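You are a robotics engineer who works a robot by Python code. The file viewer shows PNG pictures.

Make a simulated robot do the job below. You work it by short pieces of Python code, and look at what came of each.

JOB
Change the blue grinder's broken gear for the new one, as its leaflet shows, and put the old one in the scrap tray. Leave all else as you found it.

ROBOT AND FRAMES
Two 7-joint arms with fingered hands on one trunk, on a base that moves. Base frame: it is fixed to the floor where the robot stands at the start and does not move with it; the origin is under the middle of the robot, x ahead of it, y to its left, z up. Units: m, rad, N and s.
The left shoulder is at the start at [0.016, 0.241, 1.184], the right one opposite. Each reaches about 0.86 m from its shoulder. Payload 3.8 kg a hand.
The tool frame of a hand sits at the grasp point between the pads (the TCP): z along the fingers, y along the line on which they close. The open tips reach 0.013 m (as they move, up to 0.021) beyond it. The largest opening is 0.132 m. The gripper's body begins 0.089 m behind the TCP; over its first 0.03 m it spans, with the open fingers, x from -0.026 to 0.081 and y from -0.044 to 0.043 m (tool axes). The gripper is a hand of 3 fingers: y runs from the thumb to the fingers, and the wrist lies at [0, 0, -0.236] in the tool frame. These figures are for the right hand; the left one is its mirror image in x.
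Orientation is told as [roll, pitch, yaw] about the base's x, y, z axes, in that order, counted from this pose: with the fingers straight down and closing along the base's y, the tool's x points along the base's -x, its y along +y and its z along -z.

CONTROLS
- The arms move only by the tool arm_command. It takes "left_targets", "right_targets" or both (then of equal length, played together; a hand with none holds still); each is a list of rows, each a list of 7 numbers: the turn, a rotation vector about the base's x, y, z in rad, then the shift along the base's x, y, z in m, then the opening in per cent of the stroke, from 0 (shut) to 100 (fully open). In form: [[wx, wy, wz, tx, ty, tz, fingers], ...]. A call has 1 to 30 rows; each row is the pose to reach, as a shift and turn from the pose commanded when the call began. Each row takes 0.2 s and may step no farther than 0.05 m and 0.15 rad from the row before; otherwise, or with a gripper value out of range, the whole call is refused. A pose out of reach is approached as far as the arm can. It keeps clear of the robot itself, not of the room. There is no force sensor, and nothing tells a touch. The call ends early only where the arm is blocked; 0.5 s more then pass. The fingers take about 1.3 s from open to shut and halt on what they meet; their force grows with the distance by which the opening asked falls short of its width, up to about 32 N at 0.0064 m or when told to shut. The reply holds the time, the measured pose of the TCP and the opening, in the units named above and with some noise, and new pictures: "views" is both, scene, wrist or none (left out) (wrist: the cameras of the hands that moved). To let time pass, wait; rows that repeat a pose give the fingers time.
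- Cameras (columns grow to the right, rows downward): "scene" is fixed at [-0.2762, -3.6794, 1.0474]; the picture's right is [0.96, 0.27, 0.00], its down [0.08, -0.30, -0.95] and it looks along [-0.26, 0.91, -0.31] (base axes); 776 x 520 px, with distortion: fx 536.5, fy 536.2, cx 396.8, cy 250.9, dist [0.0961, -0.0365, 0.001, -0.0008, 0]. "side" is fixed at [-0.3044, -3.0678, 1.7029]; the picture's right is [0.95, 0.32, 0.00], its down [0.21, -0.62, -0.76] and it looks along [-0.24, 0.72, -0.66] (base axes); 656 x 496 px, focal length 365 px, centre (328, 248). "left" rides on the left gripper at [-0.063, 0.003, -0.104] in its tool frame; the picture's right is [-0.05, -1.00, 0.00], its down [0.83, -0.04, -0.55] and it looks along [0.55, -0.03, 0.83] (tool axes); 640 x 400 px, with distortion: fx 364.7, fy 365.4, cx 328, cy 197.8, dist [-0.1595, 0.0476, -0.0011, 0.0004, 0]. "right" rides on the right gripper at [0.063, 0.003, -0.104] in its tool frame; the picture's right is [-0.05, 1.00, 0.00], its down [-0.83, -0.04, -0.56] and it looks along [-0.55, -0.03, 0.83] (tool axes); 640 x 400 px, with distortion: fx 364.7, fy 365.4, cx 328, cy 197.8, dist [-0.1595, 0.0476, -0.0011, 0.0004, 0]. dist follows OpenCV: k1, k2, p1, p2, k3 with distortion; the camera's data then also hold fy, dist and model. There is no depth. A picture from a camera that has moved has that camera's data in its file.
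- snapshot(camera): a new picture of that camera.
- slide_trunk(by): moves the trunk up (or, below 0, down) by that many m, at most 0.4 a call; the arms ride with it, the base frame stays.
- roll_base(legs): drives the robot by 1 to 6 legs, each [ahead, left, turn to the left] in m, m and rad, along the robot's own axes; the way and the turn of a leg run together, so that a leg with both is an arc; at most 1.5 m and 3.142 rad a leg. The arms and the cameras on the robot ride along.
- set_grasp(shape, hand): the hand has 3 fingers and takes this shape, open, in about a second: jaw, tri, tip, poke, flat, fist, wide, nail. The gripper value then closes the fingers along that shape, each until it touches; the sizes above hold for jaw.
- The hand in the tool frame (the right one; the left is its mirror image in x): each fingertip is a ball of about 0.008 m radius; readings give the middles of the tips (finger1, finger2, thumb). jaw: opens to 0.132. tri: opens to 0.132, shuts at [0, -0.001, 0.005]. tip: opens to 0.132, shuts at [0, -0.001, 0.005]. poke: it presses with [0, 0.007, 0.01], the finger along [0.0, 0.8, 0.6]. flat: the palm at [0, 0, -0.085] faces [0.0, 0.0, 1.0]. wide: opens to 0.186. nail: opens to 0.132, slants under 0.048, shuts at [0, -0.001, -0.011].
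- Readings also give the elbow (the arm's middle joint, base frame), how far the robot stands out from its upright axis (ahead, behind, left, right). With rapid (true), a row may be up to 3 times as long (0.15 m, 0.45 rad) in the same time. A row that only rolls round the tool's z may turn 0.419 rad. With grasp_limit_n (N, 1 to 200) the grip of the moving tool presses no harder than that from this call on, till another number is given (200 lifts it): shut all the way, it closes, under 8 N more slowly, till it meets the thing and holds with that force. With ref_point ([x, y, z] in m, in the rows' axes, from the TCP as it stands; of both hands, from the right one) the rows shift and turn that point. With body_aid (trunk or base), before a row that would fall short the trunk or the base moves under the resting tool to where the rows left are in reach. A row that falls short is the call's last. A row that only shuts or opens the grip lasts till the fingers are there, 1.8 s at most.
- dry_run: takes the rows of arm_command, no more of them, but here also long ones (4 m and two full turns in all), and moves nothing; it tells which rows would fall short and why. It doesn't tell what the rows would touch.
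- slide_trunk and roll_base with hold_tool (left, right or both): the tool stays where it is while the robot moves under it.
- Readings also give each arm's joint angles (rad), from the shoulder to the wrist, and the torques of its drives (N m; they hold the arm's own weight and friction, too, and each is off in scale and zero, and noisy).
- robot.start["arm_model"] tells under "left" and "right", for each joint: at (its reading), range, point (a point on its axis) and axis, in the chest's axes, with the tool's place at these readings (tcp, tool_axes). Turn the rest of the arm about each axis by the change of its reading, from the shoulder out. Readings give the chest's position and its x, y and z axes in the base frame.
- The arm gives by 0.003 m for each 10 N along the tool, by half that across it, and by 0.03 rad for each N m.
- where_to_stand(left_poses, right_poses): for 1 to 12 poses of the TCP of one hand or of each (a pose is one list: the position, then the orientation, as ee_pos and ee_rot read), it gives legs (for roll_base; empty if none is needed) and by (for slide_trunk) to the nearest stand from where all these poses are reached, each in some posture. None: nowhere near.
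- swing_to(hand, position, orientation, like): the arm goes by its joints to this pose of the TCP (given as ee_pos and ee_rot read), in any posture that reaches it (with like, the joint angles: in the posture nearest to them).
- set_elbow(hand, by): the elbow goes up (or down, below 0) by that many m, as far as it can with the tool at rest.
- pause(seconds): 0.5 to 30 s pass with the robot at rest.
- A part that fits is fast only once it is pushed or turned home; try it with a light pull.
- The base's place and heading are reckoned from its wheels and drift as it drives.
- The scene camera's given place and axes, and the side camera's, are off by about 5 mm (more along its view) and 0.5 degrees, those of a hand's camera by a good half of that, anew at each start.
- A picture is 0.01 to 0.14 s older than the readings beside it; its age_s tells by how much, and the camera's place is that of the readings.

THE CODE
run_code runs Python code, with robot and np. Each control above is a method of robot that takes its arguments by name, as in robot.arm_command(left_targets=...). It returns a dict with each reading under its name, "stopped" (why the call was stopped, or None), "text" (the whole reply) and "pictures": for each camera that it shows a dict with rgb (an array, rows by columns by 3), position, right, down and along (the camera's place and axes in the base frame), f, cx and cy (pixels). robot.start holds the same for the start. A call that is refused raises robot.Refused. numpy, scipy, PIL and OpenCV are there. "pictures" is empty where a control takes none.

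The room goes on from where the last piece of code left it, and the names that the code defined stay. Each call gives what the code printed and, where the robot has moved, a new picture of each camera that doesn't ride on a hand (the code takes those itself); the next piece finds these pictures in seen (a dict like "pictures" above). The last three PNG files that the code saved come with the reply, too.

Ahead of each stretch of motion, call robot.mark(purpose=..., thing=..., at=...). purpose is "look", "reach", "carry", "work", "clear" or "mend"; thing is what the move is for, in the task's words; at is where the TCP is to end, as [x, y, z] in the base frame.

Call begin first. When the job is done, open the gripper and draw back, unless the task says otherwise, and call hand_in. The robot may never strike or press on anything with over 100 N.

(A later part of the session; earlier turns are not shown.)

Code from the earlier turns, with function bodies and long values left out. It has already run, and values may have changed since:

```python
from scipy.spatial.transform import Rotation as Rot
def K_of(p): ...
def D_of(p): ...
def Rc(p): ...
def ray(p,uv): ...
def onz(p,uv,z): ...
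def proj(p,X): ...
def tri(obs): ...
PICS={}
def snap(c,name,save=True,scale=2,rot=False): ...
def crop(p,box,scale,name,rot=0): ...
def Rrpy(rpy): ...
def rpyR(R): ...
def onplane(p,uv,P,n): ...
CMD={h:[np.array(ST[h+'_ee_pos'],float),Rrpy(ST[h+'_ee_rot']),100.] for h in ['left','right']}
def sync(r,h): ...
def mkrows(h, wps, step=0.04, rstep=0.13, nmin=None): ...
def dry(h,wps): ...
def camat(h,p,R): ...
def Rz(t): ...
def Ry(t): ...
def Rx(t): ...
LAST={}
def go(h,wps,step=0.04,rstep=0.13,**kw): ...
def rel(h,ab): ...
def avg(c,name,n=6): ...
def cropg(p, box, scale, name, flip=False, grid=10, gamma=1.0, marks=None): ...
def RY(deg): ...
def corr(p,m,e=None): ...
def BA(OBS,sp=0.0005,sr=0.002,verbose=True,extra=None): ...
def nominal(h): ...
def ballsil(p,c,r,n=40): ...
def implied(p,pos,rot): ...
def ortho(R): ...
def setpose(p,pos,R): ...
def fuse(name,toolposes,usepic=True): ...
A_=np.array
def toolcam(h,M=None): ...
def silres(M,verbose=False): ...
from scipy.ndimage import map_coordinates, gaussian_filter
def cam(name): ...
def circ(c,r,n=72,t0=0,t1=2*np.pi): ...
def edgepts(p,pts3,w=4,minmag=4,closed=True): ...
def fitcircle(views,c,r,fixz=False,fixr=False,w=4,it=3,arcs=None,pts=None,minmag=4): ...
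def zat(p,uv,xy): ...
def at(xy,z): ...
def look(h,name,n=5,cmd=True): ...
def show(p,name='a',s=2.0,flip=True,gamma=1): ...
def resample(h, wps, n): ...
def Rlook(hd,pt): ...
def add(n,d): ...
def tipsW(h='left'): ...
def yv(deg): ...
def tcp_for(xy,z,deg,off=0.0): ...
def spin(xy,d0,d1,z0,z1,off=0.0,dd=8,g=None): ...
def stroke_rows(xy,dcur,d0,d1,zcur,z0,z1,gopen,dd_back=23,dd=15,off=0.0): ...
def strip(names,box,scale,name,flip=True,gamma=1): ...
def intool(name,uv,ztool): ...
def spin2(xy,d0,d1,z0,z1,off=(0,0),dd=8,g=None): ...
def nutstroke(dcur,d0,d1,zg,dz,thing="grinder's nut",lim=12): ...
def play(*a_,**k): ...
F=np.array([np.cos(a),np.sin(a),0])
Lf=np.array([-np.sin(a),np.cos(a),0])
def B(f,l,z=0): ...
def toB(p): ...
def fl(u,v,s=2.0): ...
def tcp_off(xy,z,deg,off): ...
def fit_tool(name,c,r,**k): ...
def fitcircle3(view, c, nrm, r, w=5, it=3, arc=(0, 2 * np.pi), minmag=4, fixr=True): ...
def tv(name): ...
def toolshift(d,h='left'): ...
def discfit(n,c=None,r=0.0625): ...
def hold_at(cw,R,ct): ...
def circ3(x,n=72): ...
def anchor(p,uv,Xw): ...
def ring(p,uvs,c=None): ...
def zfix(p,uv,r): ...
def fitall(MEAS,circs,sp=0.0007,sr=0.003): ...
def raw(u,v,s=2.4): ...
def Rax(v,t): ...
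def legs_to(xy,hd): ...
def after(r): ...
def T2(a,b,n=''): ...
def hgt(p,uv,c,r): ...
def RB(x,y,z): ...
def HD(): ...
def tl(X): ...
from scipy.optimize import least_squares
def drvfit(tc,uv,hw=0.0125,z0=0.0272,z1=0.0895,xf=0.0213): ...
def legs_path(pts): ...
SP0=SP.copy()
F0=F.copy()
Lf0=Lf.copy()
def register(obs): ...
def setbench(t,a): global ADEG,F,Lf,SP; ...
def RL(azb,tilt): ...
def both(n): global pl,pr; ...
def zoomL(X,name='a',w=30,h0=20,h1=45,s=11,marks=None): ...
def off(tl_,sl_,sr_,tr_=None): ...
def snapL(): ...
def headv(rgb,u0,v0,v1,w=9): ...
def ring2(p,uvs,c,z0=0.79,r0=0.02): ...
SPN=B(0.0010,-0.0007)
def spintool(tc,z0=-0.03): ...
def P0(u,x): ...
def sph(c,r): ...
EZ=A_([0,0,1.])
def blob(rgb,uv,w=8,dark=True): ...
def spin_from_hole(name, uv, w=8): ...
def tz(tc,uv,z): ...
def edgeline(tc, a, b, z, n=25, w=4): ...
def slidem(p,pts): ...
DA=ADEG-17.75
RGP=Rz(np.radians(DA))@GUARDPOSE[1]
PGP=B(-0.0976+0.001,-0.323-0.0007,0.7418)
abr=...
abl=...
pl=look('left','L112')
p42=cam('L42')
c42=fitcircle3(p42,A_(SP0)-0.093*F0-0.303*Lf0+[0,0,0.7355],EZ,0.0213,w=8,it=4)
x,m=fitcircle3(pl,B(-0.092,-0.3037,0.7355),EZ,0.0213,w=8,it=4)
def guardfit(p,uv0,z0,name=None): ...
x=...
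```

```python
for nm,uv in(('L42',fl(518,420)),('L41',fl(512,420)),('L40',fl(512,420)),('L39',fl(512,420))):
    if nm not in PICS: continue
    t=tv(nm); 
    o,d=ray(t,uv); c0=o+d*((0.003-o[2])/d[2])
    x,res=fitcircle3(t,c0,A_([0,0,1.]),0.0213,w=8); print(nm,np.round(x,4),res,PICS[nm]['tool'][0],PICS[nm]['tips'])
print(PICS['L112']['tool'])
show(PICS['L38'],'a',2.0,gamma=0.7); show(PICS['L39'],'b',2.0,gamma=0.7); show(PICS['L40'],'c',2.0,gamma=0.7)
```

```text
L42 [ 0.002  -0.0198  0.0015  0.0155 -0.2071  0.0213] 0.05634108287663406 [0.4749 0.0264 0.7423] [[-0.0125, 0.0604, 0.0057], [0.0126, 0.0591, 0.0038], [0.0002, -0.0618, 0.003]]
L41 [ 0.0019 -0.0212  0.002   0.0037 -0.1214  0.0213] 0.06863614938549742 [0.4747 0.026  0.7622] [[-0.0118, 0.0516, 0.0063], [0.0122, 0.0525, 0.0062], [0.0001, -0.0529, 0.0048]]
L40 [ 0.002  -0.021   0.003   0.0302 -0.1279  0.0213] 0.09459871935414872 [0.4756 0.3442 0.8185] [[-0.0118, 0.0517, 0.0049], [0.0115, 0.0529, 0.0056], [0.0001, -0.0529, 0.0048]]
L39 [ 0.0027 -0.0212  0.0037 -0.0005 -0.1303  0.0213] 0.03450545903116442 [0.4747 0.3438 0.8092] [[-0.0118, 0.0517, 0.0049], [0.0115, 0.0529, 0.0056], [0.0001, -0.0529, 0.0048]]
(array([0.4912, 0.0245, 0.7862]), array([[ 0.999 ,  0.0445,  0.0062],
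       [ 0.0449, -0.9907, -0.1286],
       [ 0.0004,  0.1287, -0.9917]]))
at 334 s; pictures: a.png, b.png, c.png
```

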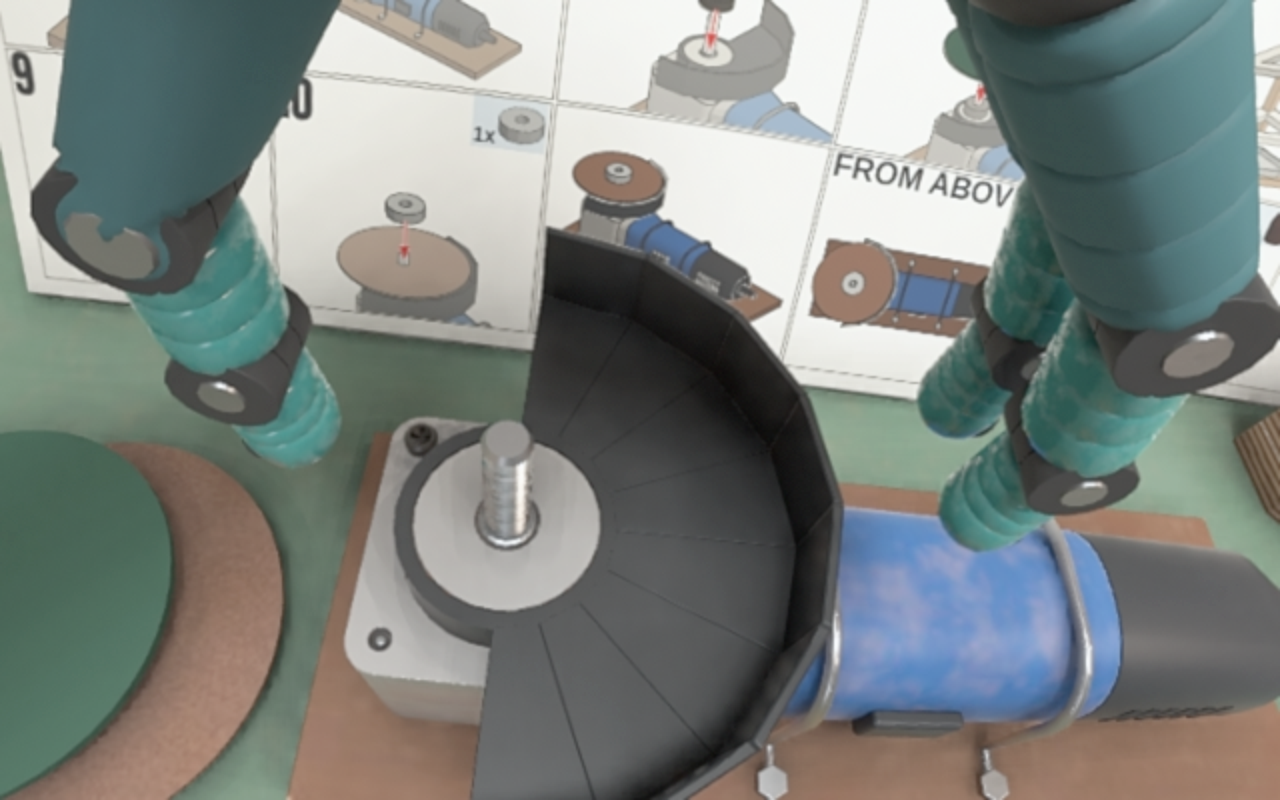

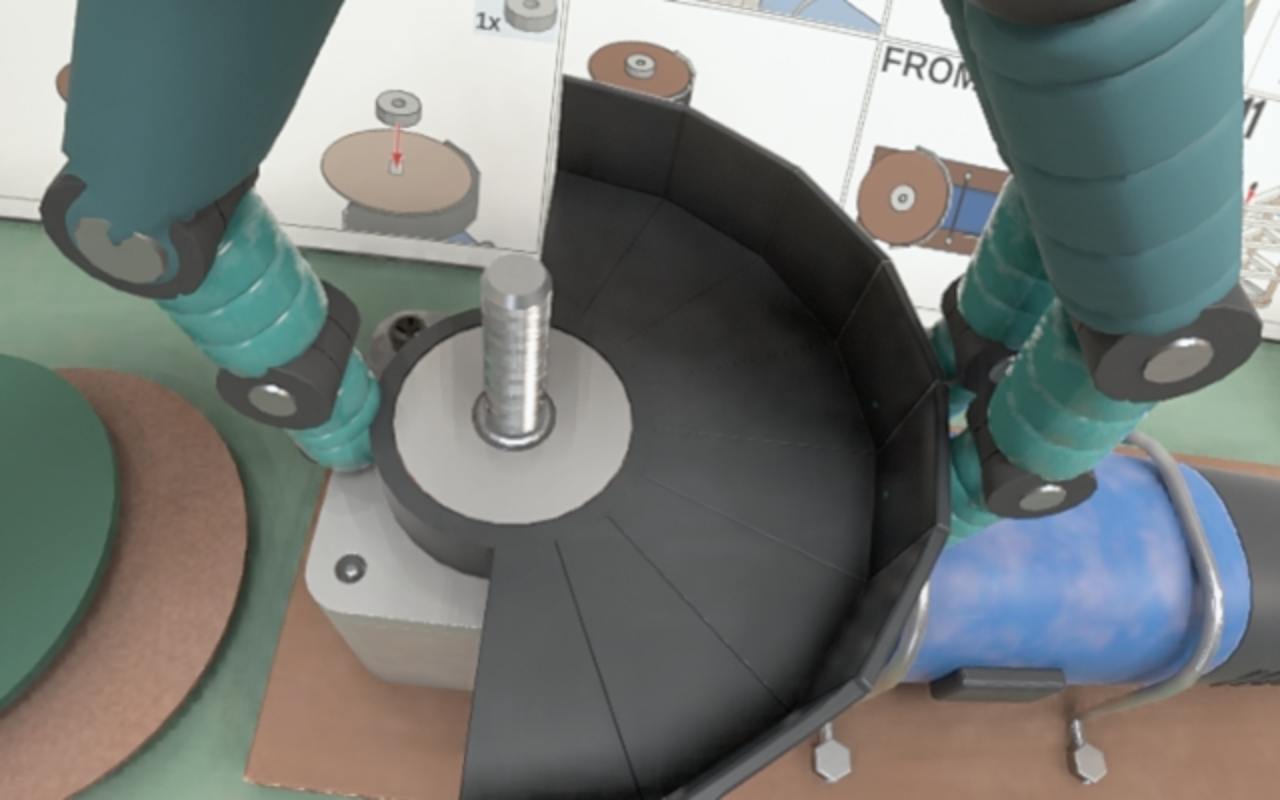

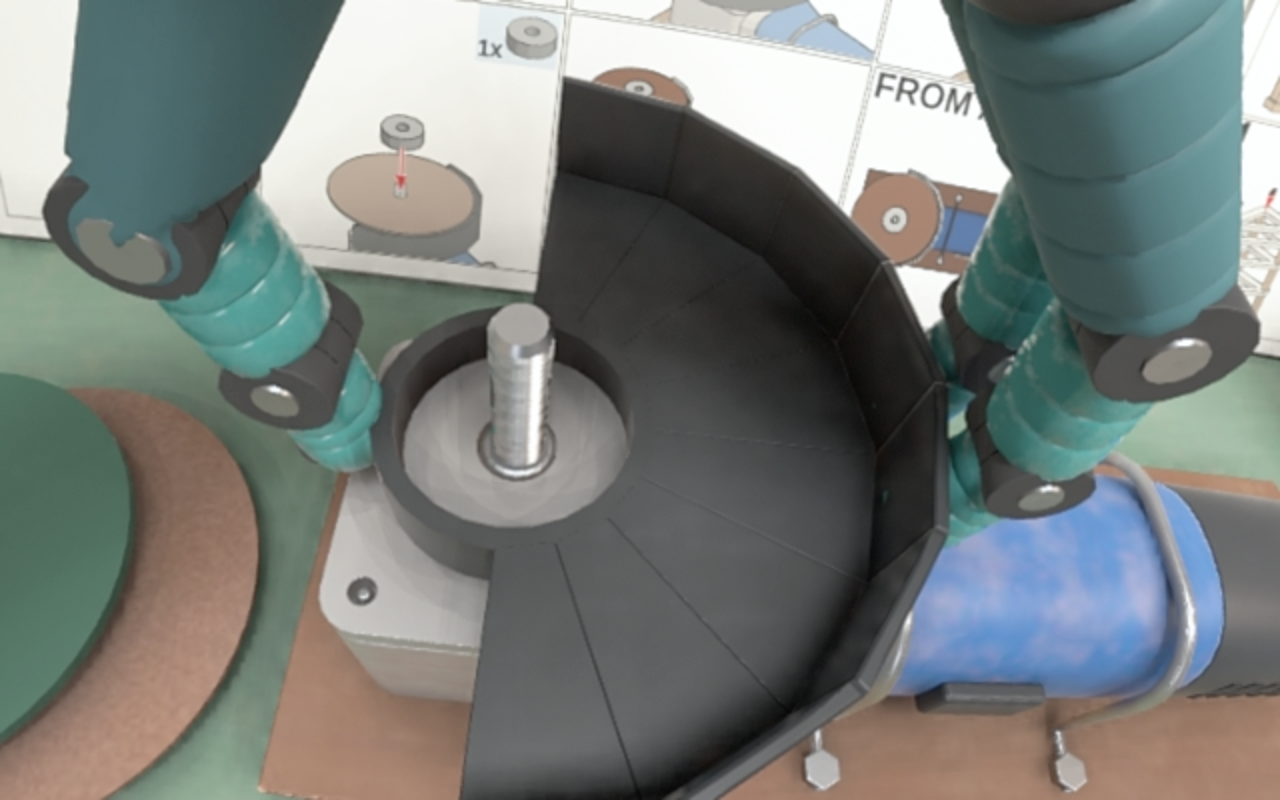

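```python
n=A_([-0.015,-0.073,1]); n/=np.linalg.norm(n); ax=np.cross([0,0,1],n); Rt=Rot.from_rotvec(ax).as_matrix()
Rg=Rt@RGP; cw=A_([0.4871,0.0451,0.7368]); Pg=hold_at(cw,Rg,A_([0.002,-0.021,0.0028]))-A_([0.001,0.0001,0.0006]); print(Pg,Rg)
robot.mark(purpose='reach',thing="grinder's guard",at=list(Pg))
go('left',[(Pg+[0,0,0.012],Rg,80,2),(Pg,Rg,80,2)])
go('left',[(None,None,0,1),(None,None,0,2)],grasp_limit_n=20)
print(LAST['left_width'],LAST['left_fingertips'])
pl=look('left','L113'); show(pl,'a',2.0,gamma=0.7)
t=tv('L113'); o,d=ray(t,fl(512,420)); c0=o+d*((0.003-o[2])/d[2])
x,res=fitcircle3(t,c0,A_([0,-0.13,1.]),0.0213,w=8); print(np.round(x,4),res)
```

```text
[0.485  0.0241 0.7402] [[ 0.9988  0.0437  0.0208]
 [ 0.0448 -0.9974 -0.057 ]
 [ 0.0182  0.0579 -0.9982]]
left t 335.1 pos [0.4853 0.0212 0.7415] rot [ 0.062  0.021 -3.098] err mm [ 0.3 -2.9  1.3] rerr [-0.004 -0.003 -0.001] w 0.1038 
  q [1.185, -0.164, -1.508, 1.447, -2.129, 1.442, 2.494] 
  tau [9.45, -2.01, 6.93, 3.36, 0.02, -0.12, -0.24]
left t 336.7 pos [0.4858 0.0218 0.7418] rot [ 0.06   0.02  -3.097] err mm [ 0.8 -2.3  1.6] rerr [-0.002 -0.002 -0.   ] w 0.0838 
  q [1.187, -0.162, -1.506, 1.449, -2.128, 1.443, 2.494] 
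  tau [9.75, -2.59, 6.95, 3.69, 0.12, -0.16, -0.2]
0.0838 [[-0.012, 0.0479, 0.0045], [0.0119, 0.0509, 0.0047], [0.0002, -0.0543, 0.0038]]
[ 0.0031 -0.0239  0.0026 -0.0107 -0.1227  0.0213] 0.02988372557856389
at 337 s; pictures: scene, side, a.png
```

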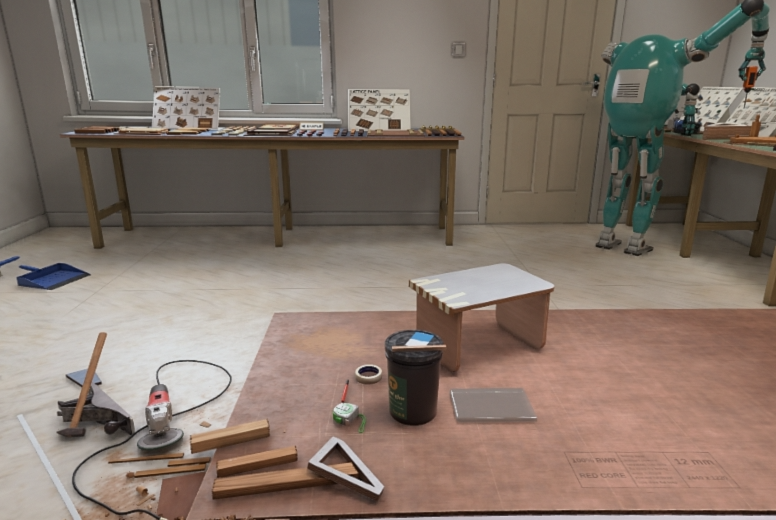

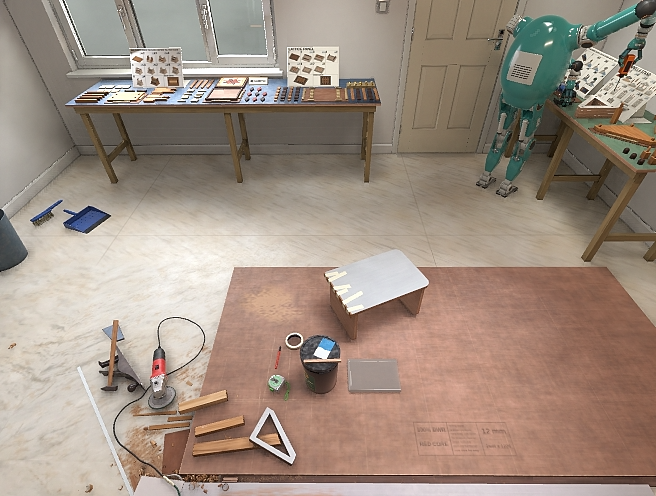

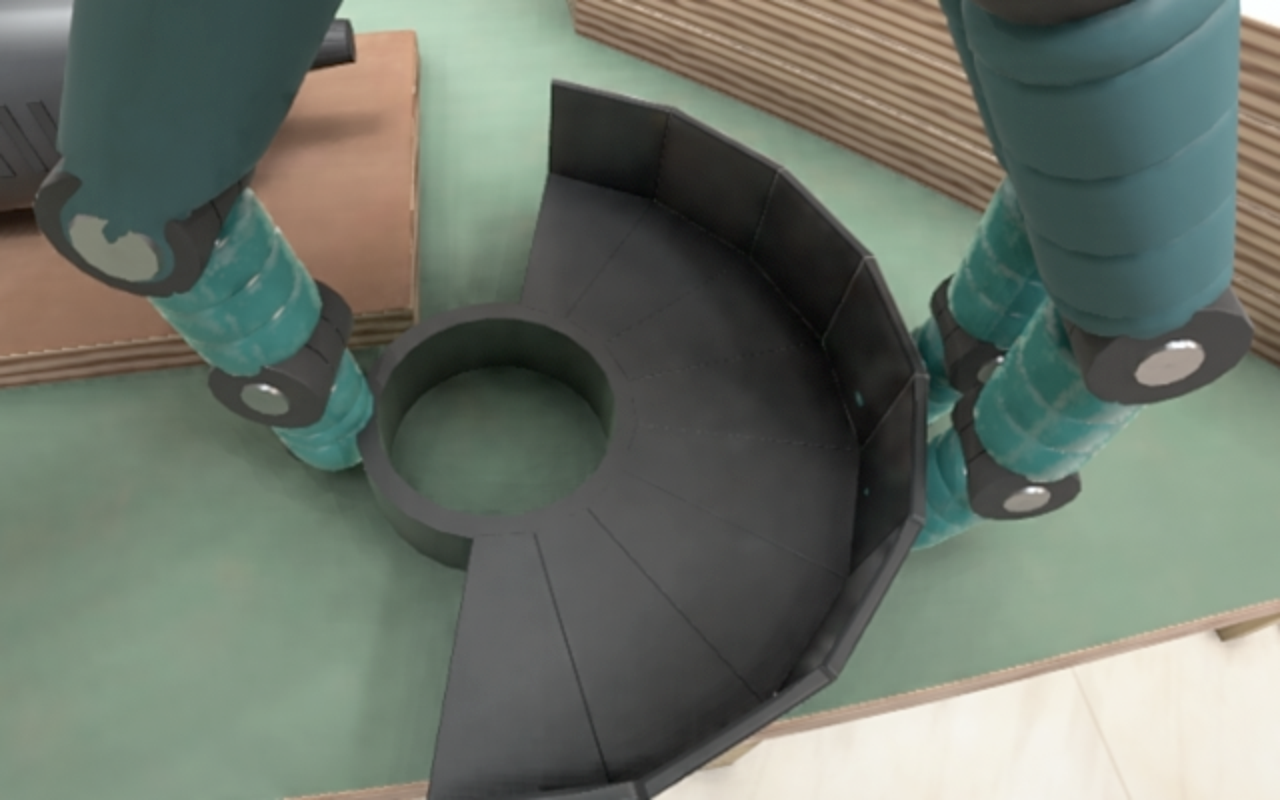

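```python
def guardyaw(nm,x,pts):
    t=tv(nm); n=A_([x[3],x[4],1.]); n/=np.linalg.norm(n); out=[]
    for u in pts:
        P=onplane(t,fl(*u),x[:3]-0.0245*n,n)-x[:3]; P-=n*(P@n); ex=A_([1.,0,0]); ex-=n*(ex@n); ex/=np.linalg.norm(ex); ey=np.cross(n,ex)
        out.append((round(np.degrees(np.arctan2(P@ey,P@ex)),1),round(np.linalg.norm(P),4)))
    return out
x39=A_([0.0027,-0.0212,0.0037,-0.0005,-0.1303]); x113=x.copy()
print(guardyaw('L39',x39,[(564,75),(690,105),(801,171),(889,259),(949,381),(950,527),(871,686)]))
print(guardyaw('L113',x113,[(553,80),(675,106),(784,167),(872,256),(927,376),(924,521),(836,674)]))
def Rfor(x,yaw):
    # hand orientation that stands the held part's axis (tool x[3:5],1) straight down
    n=A_([x[3],x[4],1.]); n/=np.linalg.norm(n); ax=np.cross(n,[0,0,1]); s=np.linalg.norm(ax)
    return RY(yaw)@Rot.from_rotvec(ax/max(s,1e-9)*np.arcsin(s)).as_matrix()
print(Rfor(x39,197.75+DA)-RY(197.75+DA)@Rx(-0.13))
```

```text
[(np.float64(0.4), np.float64(0.0705)), (np.float64(22.8), np.float64(0.0715)), (np.float64(45.7), np.float64(0.0703)), (np.float64(67.3), np.float64(0.0707)), (np.float64(89.7), np.float64(0.0713)), (np.float64(111.8), np.float64(0.0709)), (np.float64(134.3), np.float64(0.0707))]
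[(np.float64(1.2), np.float64(0.0673)), (np.float64(23.4), np.float64(0.0693)), (np.float64(45.9), np.float64(0.069)), (np.float64(68.2), np.float64(0.0691)), (np.float64(90.7), np.float64(0.0695)), (np.float64(113.0), np.float64(0.0694)), (np.float64(135.5), np.float64(0.069))]
[[-0.     -0.      0.0004]
 [ 0.     -0.0001  0.0005]
 [ 0.0005 -0.0004 -0.0001]]
at 337 s; pictures: none, as the robot has not moved
```

```python
GYAW=197.75+DA+0.8
RGs=Rfor(x113,GYAW); ct=x113[:3]
Ph=hold_at(at(SPN,0.866),RGs,ct); print(Ph,toB(Ph))
robot.mark(purpose='carry',thing="grinder's guard",at=list(hold_at(at(SPN,0.803),RGs,ct)))
p0=CMD['left'][0].copy()
wps=[(p0+[0,0,0.02],None,0,2),(p0+[0,0.005,0.06],None,0,1)]
go('left',wps+[(B(-0.07,-0.25,0.855),Rot.from_rotvec(0.35*Rot.from_matrix(RGs@Rg.T).as_rotvec()).as_matrix()@Rg,0),(Ph+0.06*(-A_([Lf[0],Lf[1],0]))+[0,0,0.004]-0.012*A_([F[0],F[1],0]),RGs,0),(Ph,RGs,0,2)])
pl=look('left','L114'); show(pl,'a',2.0,gamma=0.7)
t=tv('L114'); x,res=fitcircle3(t,x113[:3],A_([x113[3],x113[4],1.]),0.0213,w=6); print(np.round(x,4),res); x114=x.copy()
```

```text
[0.5002 0.3383 0.8715] [-0.0018 -0.0242  0.8715]
left t 339.7 pos [0.5014 0.3347 0.8721] rot [ 0.124  0.013 -2.85 ] err mm [ 1.2 -3.6  0.6] rerr [-0.001 -0.003  0.005] w 0.0836 
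  q [1.339, 0.365, -1.086, 1.349, -1.812, 1.571, 2.051] 
  tau [15.63, 4.43, 8.23, 2.86, 0.15, -0.13, -0.18]
[ 0.0029 -0.0239  0.0021 -0.024  -0.1039  0.0213] 0.037766138103360186
at 340 s; pictures: scene, side, a.png
```

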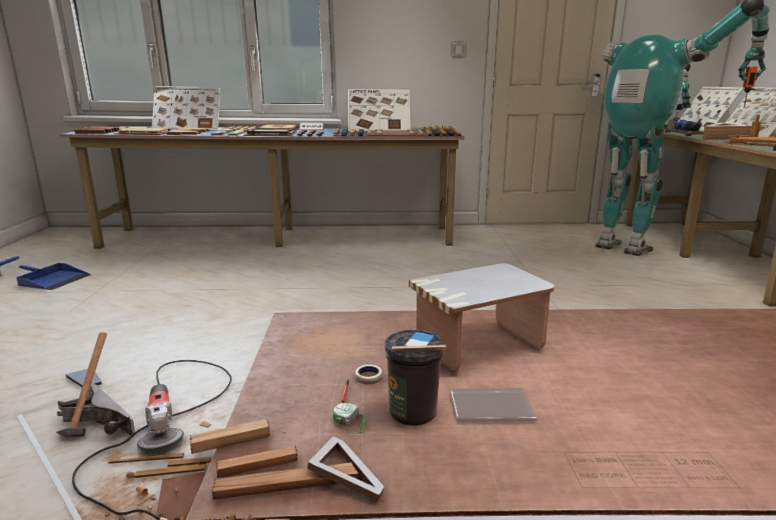

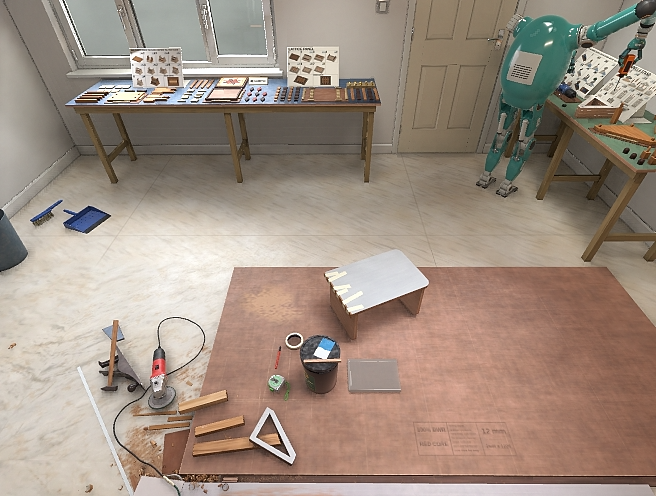

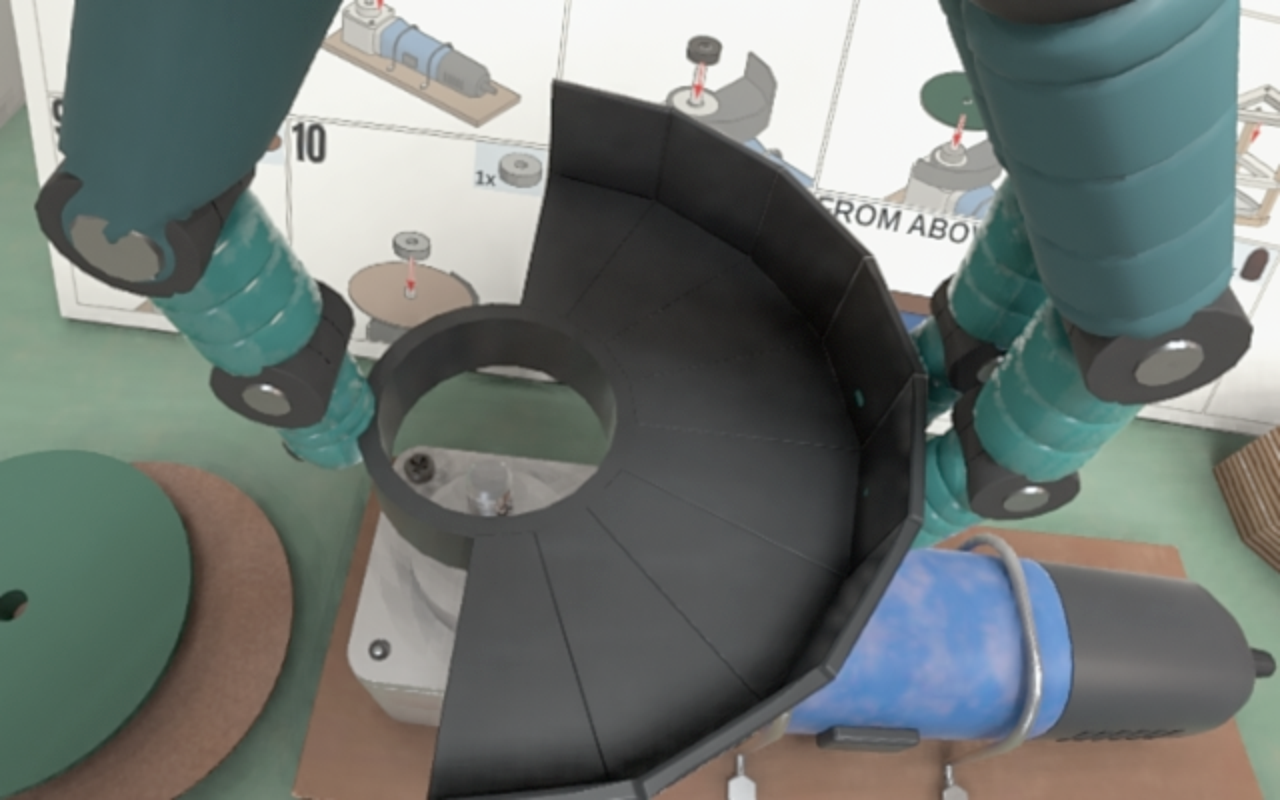

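```python
def guard_model(d):
    Rw,hw,ri,hc,ro=d
    segs=[]
    segs.append(circ([0,0,0],ri,72))                                   # collar inner top
    segs.append(circ([0,0,hc],ri,28,np.radians(-65),np.radians(65)))   # collar inner bottom, far side
    for k in range(0,7):
        a0,a1=np.radians(22.5*k),np.radians(22.5*(k+1)); P0=A_([Rw*np.cos(a0),Rw*np.sin(a0),-hw]);P1=A_([Rw*np.cos(a1),Rw*np.sin(a1),-hw])
        segs.append(P0+(P1-P0)*np.linspace(0.12,0.88,10)[:,None])
    segs.append(A_([[Rw-0.002,0,-z] for z in np.linspace(0.003,hw-0.003,10)]))
    segs.append(A_([[r,0,0] for r in np.linspace(0.03,Rw-0.005,12)]))
    segs.append(A_([[-r,0,0] for r in np.linspace(0.029,0.052,12)]))
    return segs
def posed(segs,y): R=Rot.from_rotvec(y[3:6]).as_matrix(); return [s@R.T+y[:3] for s in segs]
d0=A_([0.0707,0.0245,0.0213,0.0145,0.026])
y41=A_([0.0022,-0.0211,0.003,0.13,0,0.007]); y113=A_([0.003,-0.0239,0.0026,0.12,-0.01,0.02])
for nm,y,f in(('L41',y41,'a'),('L113',y113,'b')):
    t=tv(nm); cropg(t,(150,0,470,380),2.6,f,flip=True,gamma=0.6,marks=[proj(t,s) for s in posed(guard_model(d0),y)],grid=20)
```

```text
at 340 s; pictures: a.png, b.png
```

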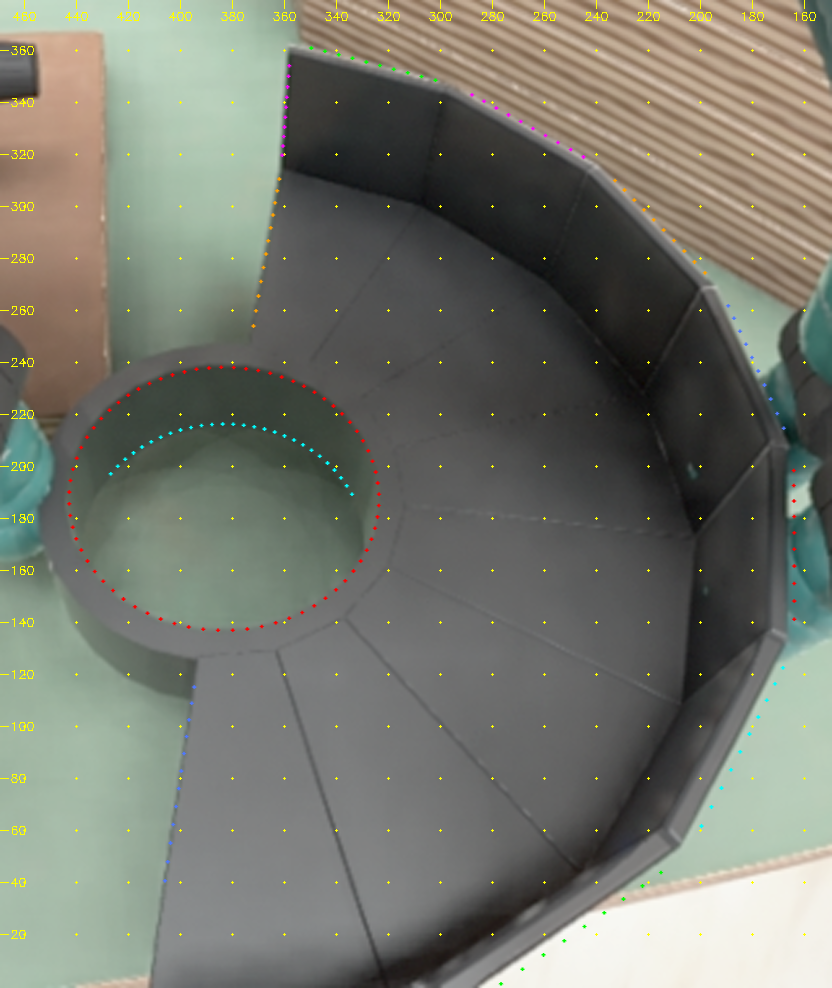

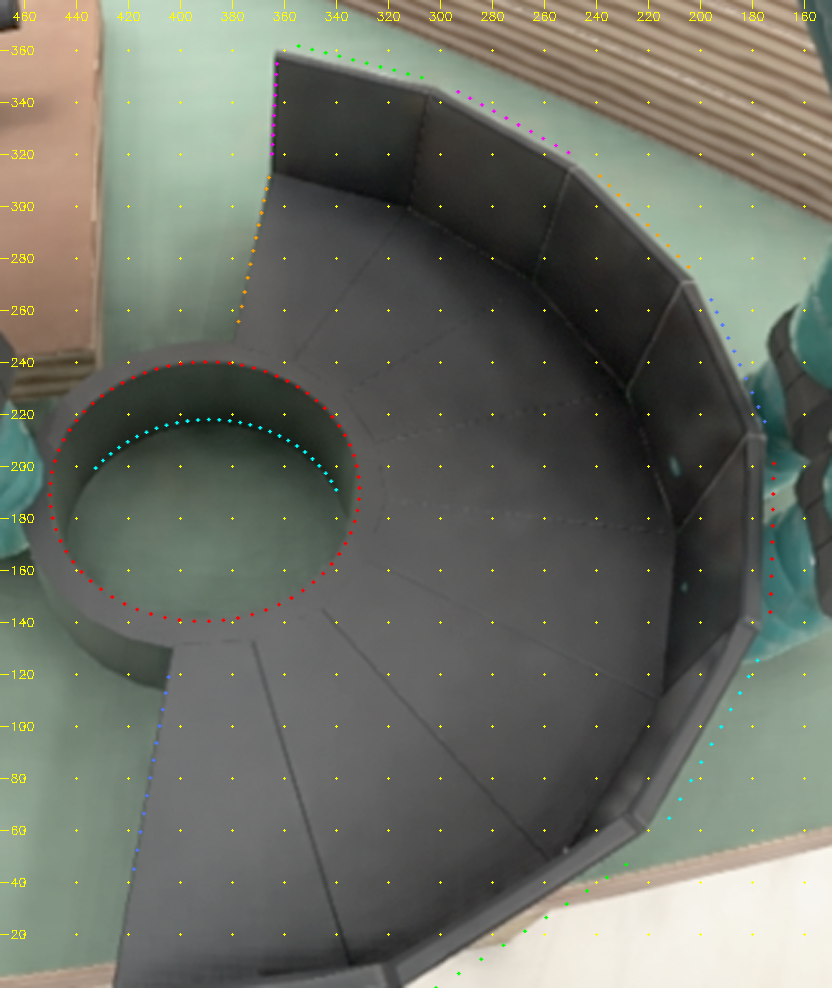

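```python
def edge_obs(t,segs,w):
    obs=[]
    im=gaussian_filter(t['rgb'].astype(float),(0.6,0.6,0)); s=np.arange(-w,w+.01,0.25)
    for k,S in enumerate(segs):
        uv=proj(t,S); tg=np.gradient(uv,axis=0); tg/=np.linalg.norm(tg,axis=1,keepdims=True); nr=np.stack([tg[:,1],-tg[:,0]],1)
        for j,(u,n) in enumerate(zip(uv,nr)):
            if not(w<u[0]<639-w and w<u[1]<399-w): continue
            xy=u+np.outer(s,n); pr=np.stack([map_coordinates(im[...,c],[xy[:,1],xy[:,0]],order=1,mode='nearest') for c in range(3)],1)
            g=gaussian_filter(np.linalg.norm(np.gradient(pr,axis=0),axis=1)*4,1.5); i=np.argmax(g)
            if 0<i<len(s)-1 and g[i]>4:
                d=0.5*(g[i-1]-g[i+1])/(g[i-1]-2*g[i]+g[i+1]); obs.append((k,j,u+n*(s[i]+d*0.25),n))
    return obs
names=['L39','L40','L41','L113','L114']; T=[tv(n) for n in names]
Y=[y41.copy(),y41.copy(),y41.copy(),y113.copy(),y113.copy()]; d=A_([0.0692,0.0245,0.0213,0.015,0.026])
for it,w in enumerate((5,3,2,2)):
    O=[edge_obs(t,posed(guard_model(d),y),w) for t,y in zip(T,Y)]
    def f(v):
        dd=A_([v[0],v[1],0.0213,v[2],0.026]); m=guard_model(dd); out=[]
        for i,(t,o) in enumerate(zip(T,O)):
            S=posed(m,v[3+6*i:9+6*i]); U=proj(t,A_([S[k][j] for k,j,_,_ in o])); out.append(((U-A_([q[2] for q in o]))*A_([q[3] for q in o])).sum(1))
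        return np.concatenate(out)
    s=least_squares(f,np.r_[d[0],d[1],d[3],np.concatenate(Y)],loss='cauchy',f_scale=0.4,x_scale=[.001]*3+([.001]*3+[.01]*3)*5)
    d=A_([s.x[0],s.x[1],0.0213,s.x[2],0.026]); Y=[s.x[3+6*i:9+6*i] for i in range(5)]
print(d,np.median(np.abs(s.fun)))
for n,y in zip(names,Y): print(n,np.round(y,4))
cropg(T[4],(150,0,470,380),2.6,'a',flip=True,gamma=0.6,marks=[proj(T[4],s_) for s_ in posed(guard_model(d),Y[4])],grid=20)
GD=d.copy()
```

```text
[0.0698 0.0237 0.0213 0.0157 0.026 ] 0.16274885682325502
L39 [ 0.0019 -0.0207  0.002   0.1216 -0.0015  0.0027]
L40 [ 0.0014 -0.0208  0.0019  0.1245  0.0018  0.0025]
L41 [ 0.0018 -0.0211  0.0019  0.1277 -0.0045  0.0058]
L113 [ 0.003  -0.024   0.0022  0.1104 -0.0254  0.0188]
L114 [ 0.0033 -0.024   0.0027  0.1079 -0.0184  0.0207]
at 340 s; pictures: a.png
```

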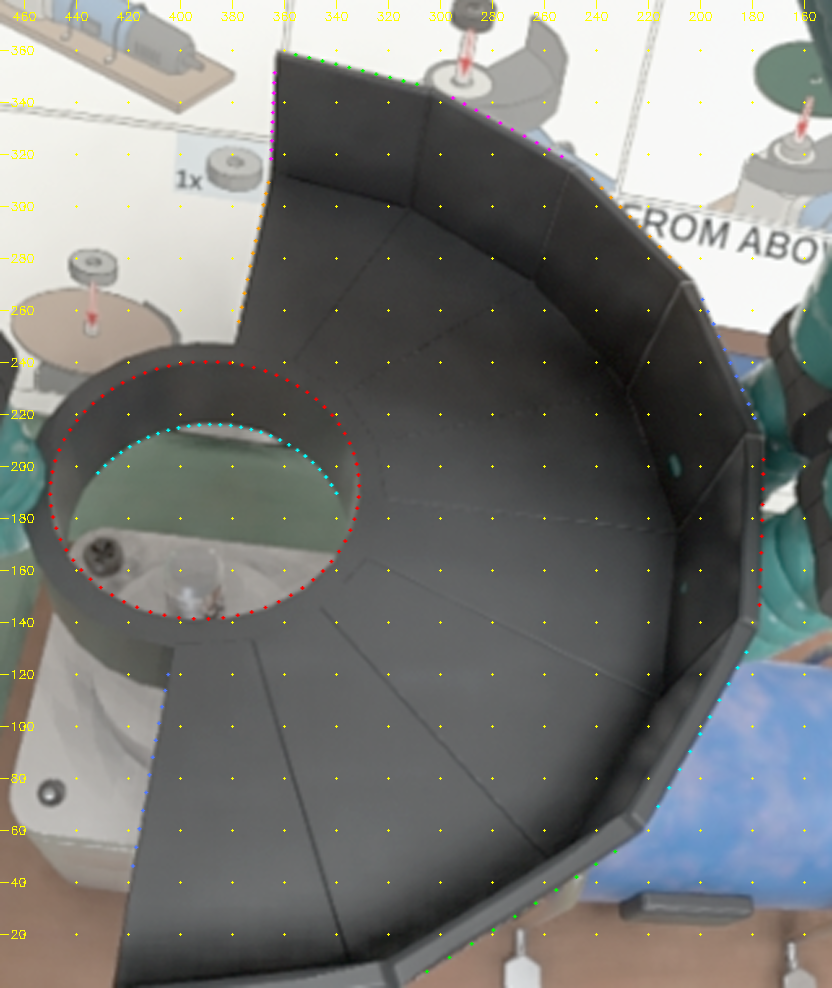

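```python
Rrel39=Rot.from_rotvec((Y[0][3:]+Y[1][3:]+Y[2][3:])/3).as_matrix(); Rrel=Rot.from_rotvec((Y[3][3:]+Y[4][3:])/2).as_matrix(); ct=(Y[3][:3]+Y[4][:3])/2
Rw=Rz(np.radians(DA))@PICS['L39']['tool'][1]@Rrel39; print(Rw)
RGs=Rw@Rrel.T
# where the collar stands now, and the spindle in the same picture
P,Rm=PICS['L114']['tool']; print('collar now',toB(P+Rm@ct),'cmd-fused',CMD['left'][0]-P)
Pt=hold_at(at(SPN,0.8228),RGs,ct)+A_([-0.0005,0.0012,0]); print(Pt)
go('left',[(Pt+[0,0,0.012],RGs,0,2),(Pt,RGs,0,2)])
pl=look('left','L115'); show(pl,'a',2.0,gamma=0.7)
P,Rm=PICS['L115']['tool']; print('collar now',toB(P+Rm@ct),'cmd-fused',CMD['left'][0]-P)
```

```text
[[ 0.9638  0.2666  0.001 ]
 [ 0.2666 -0.9638 -0.0061]
 [-0.0007  0.0062 -1.    ]]
collar now [ 0.0009 -0.0031  0.8664] cmd-fused [-0.0006  0.0024 -0.0003]
[0.4998 0.3394 0.8279]
left t 340.9 pos [0.5011 0.3353 0.8294] rot [ 0.112  0.019 -2.851] err mm [ 1.3 -4.1  1.5] rerr [ 0.003  0.002 -0.   ] w 0.0836 
  q [1.286, 0.342, -1.131, 1.309, -1.869, 1.497, 2.025] 
  tau [15.76, 3.8, 8.06, 3.04, 0.16, -0.1, -0.17]
collar now [ 0.0009 -0.0019  0.8237] cmd-fused [-0.0008  0.0024 -0.0008]
at 341 s; pictures: scene, side, a.png
```

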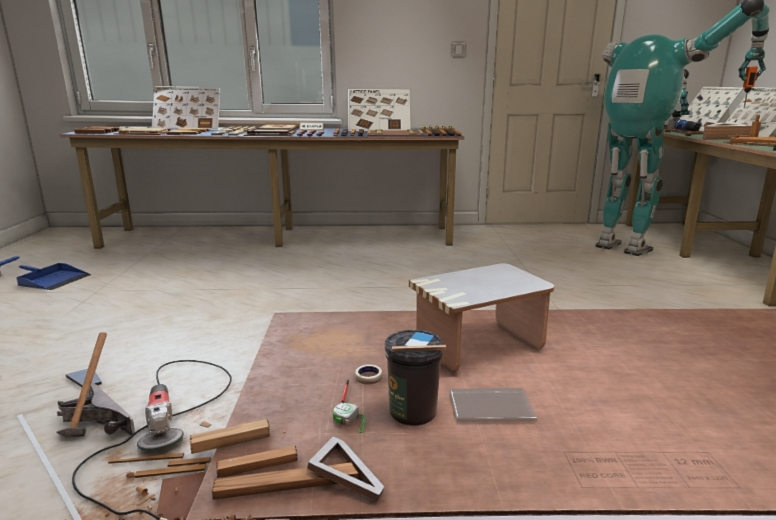

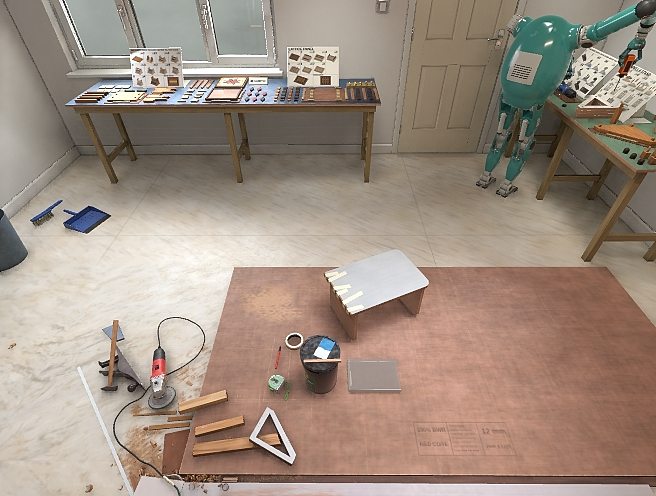

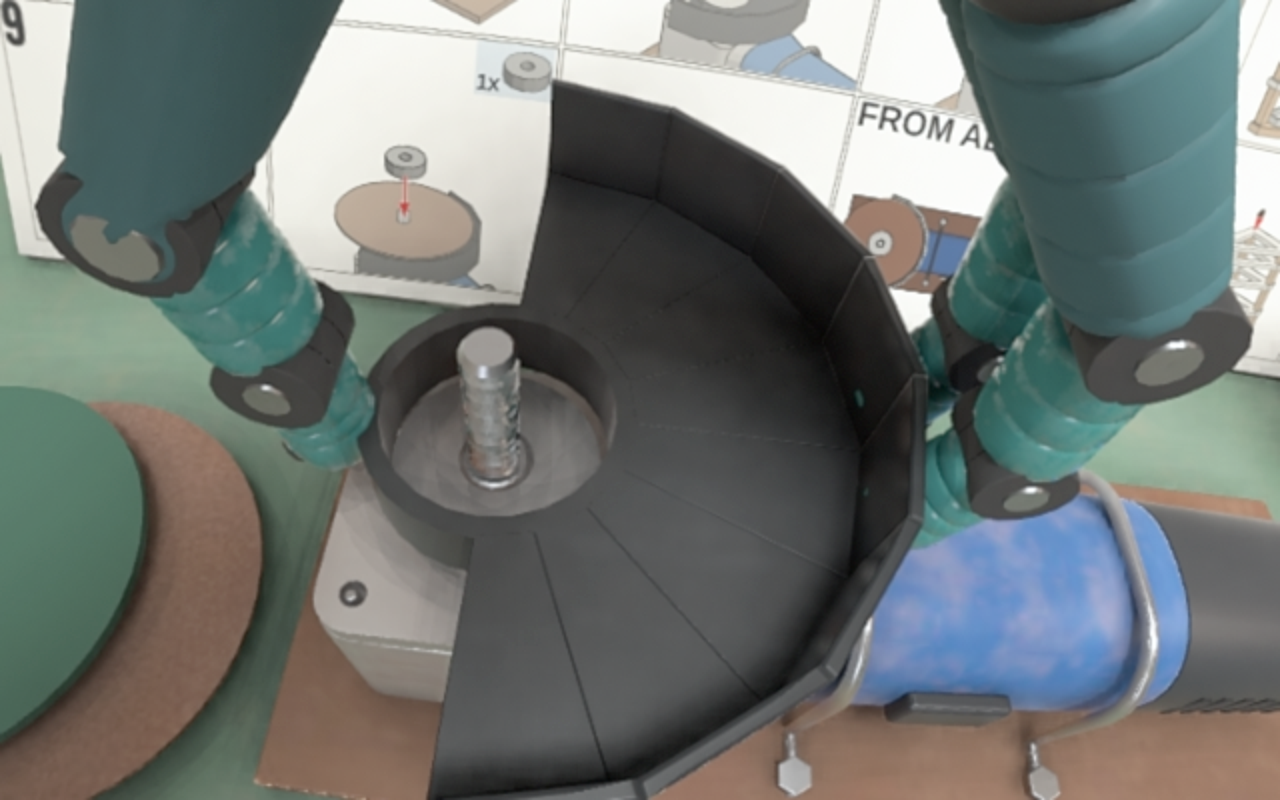

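```python
def rel_spindle(nm,ct,uvtop,uvbase):
    p=cam(nm); P,Rm=PICS[nm]['tool']; c=P+Rm@ct
    c1,r1,e1,_=fitcircle([p],onz(p,fl(*uvtop),0.8397),0.0042,fixz=True,w=2.5)
    c2,r2,e2,_=fitcircle([p],onz(p,fl(*uvbase),0.804),0.0074,fixz=True,w=2.5,arcs=[(np.radians(100),np.radians(290))])
    print(nm,'collar',np.round(toB(c),4),'top',np.round(toB(c1),4),round(r1,4),'base',np.round(toB(c2),4),round(r2,4)); return c,c1,r1,c2,r2
c,c1,r1,c2,r2=rel_spindle('L115',ct,(487,345),(496,458))
p=cam('L115'); cropg(p,(320,120,470,260),7,'a',flip=True,gamma=0.7,marks=[proj(p,circ(c1,r1,24)),proj(p,circ(c2,r2,36)),proj(p,circ(at(c2,0.804),0.021,72)),proj(p,circ(c-[0,0,0.0157],0.0213,72))])
c,c1,r1,c2,r2=rel_spindle('L40',Y[1][:3],(520,325),(518,449))
p=cam('L40'); cropg(p,(310,120,460,260),7,'b',flip=True,gamma=0.7,marks=[proj(p,circ(c1,r1,24)),proj(p,circ(c2,r2,36)),proj(p,circ(at(c2,0.804),0.021,72)),proj(p,circ(c-[0,0,0.0157],0.0213,72))])
c,c1,r1,c2,r2=rel_spindle('L39',Y[0][:3],(515,274),(514,418))
```

```text
L115 collar [ 0.0009 -0.0019  0.8237] top [ 0.002  -0.0004  0.8397] 0.0041 base [ 0.003  -0.0008  0.804 ] 0.0079
L40 collar [-0.0234  0.0085  0.8138] top [-0.0234  0.0077  0.8397] 0.0041 base [-0.0237  0.0079  0.804 ] 0.0076
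L39 collar [-0.0238  0.0083  0.8046] top [-0.0227  0.0087  0.8397] 0.0043 base [-0.0238  0.0085  0.804 ] 0.0075
at 341 s; pictures: a.png, b.png
```

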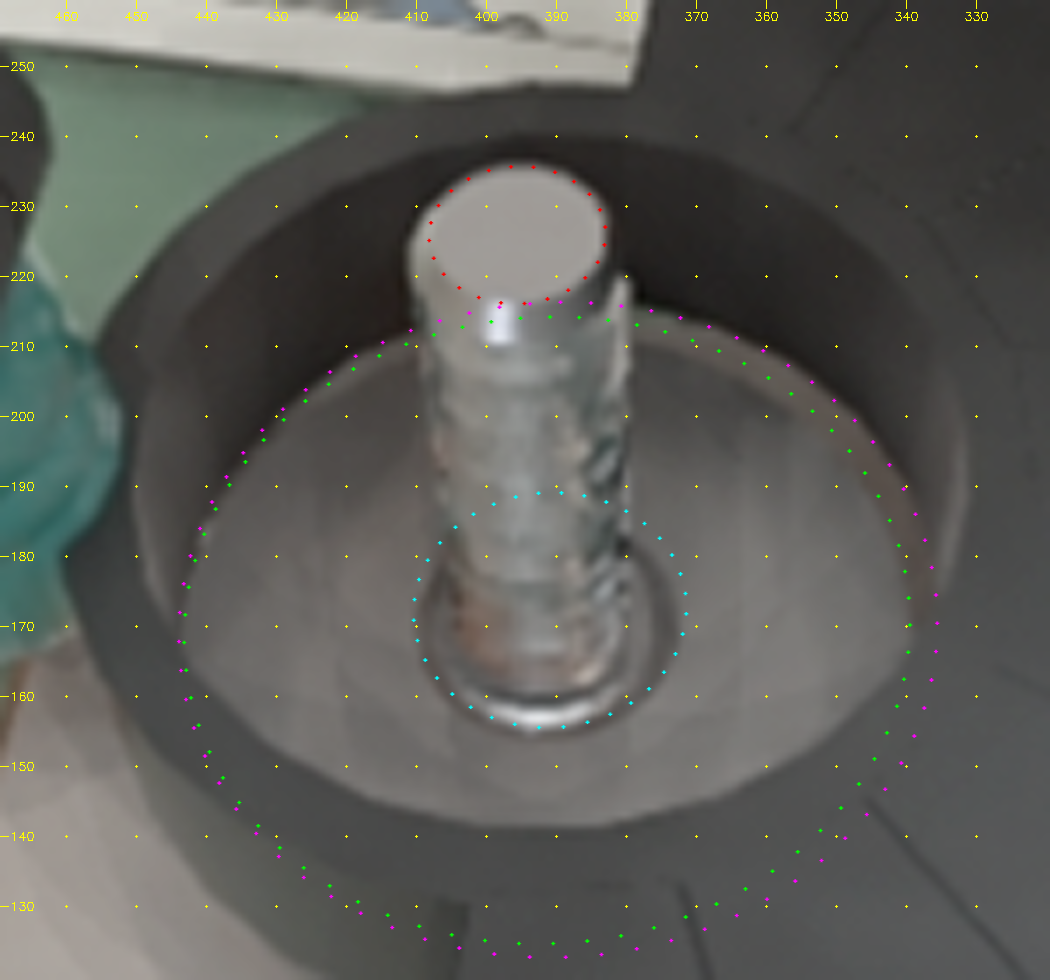

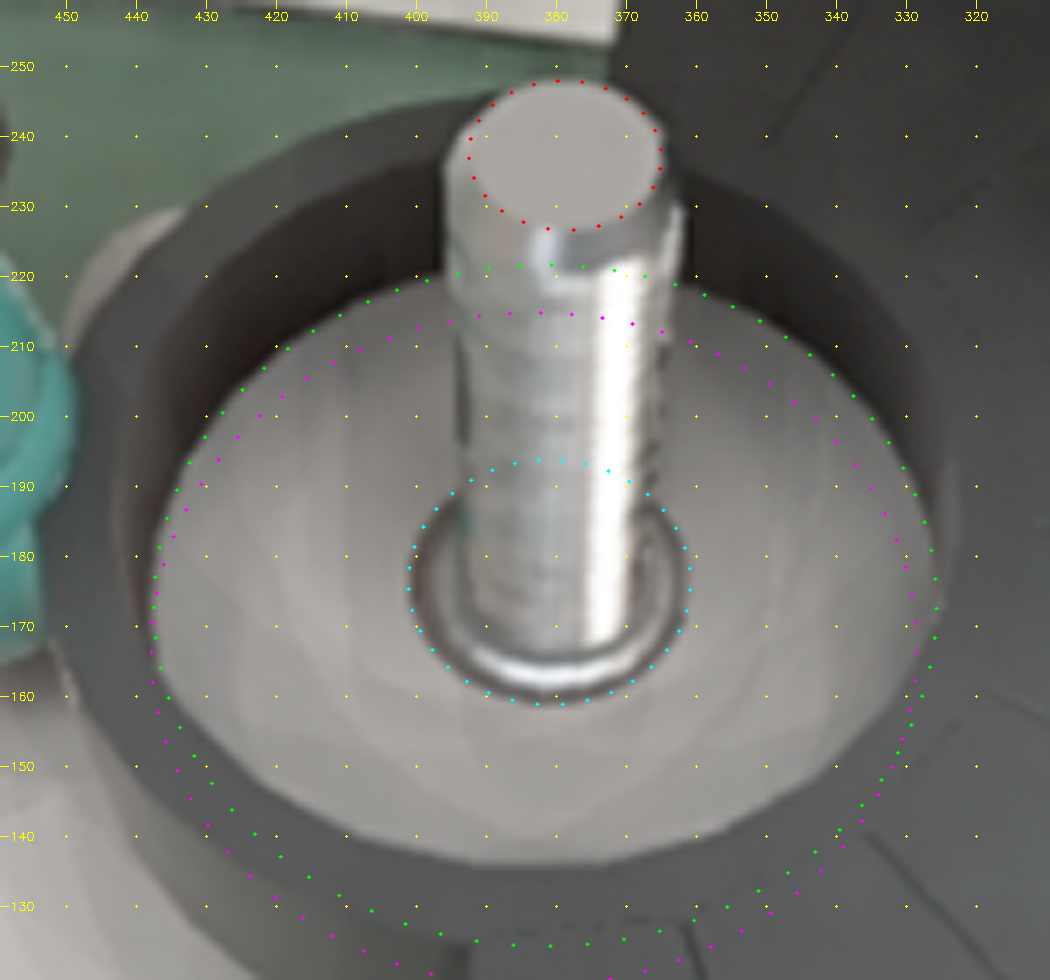

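```python
F3=A_([F[0],F[1],0]); L3=A_([Lf[0],Lf[1],0])
p1=CMD['left'][0]+0.0006*F3+0.0015*L3+[0,0,-0.0015]
go('left',[(p1,None,0,2),(p1+[0,0,-0.004],None,0,2),(p1+[0,0,-0.011],None,0,2)])
pl=look('left','L116'); show(pl,'a',2.0,gamma=0.7)
def guard_inhand(nm,y0):
    t=tv(nm); y=y0.copy(); m=guard_model(GD)
    for w in (4,2.5,2):
        o=edge_obs(t,posed(m,y),w)
        def f(v):
            S=posed(m,v); U=proj(t,A_([S[k][j] for k,j,_,_ in o])); return ((U-A_([q[2] for q in o]))*A_([q[3] for q in o])).sum(1)
        y=least_squares(f,y,loss='cauchy',f_scale=0.4,x_scale=[.001]*3+[.01]*3).x
    return y
yy=guard_inhand('L116',Y[4]); print(np.round(yy,4))
P,Rm=PICS['L116']['tool']; print('collar now',toB(P+Rm@yy[:3]),'cmd-fused',CMD['left'][0]-P)
```

```text
left t 342.5 pos [0.5009 0.3407 0.8244] rot [ 0.111  0.025 -2.853] err mm [ 0.9 -0.3  9. ] rerr [ 0.006 -0.004 -0.002] w 0.0833 
  q [1.281, 0.34, -1.136, 1.29, -1.874, 1.485, 2.009] 
  tau [9.14, 1.56, 0.45, -0.19, -0.19, -0.65, -0.2]
[ 0.0031 -0.0237  0.0011  0.1114 -0.0275  0.0211]
collar now [0.002  0.0015 0.8178] cmd-fused [-0.0006  0.0003 -0.0061]
at 343 s; pictures: scene, side, a.png
```

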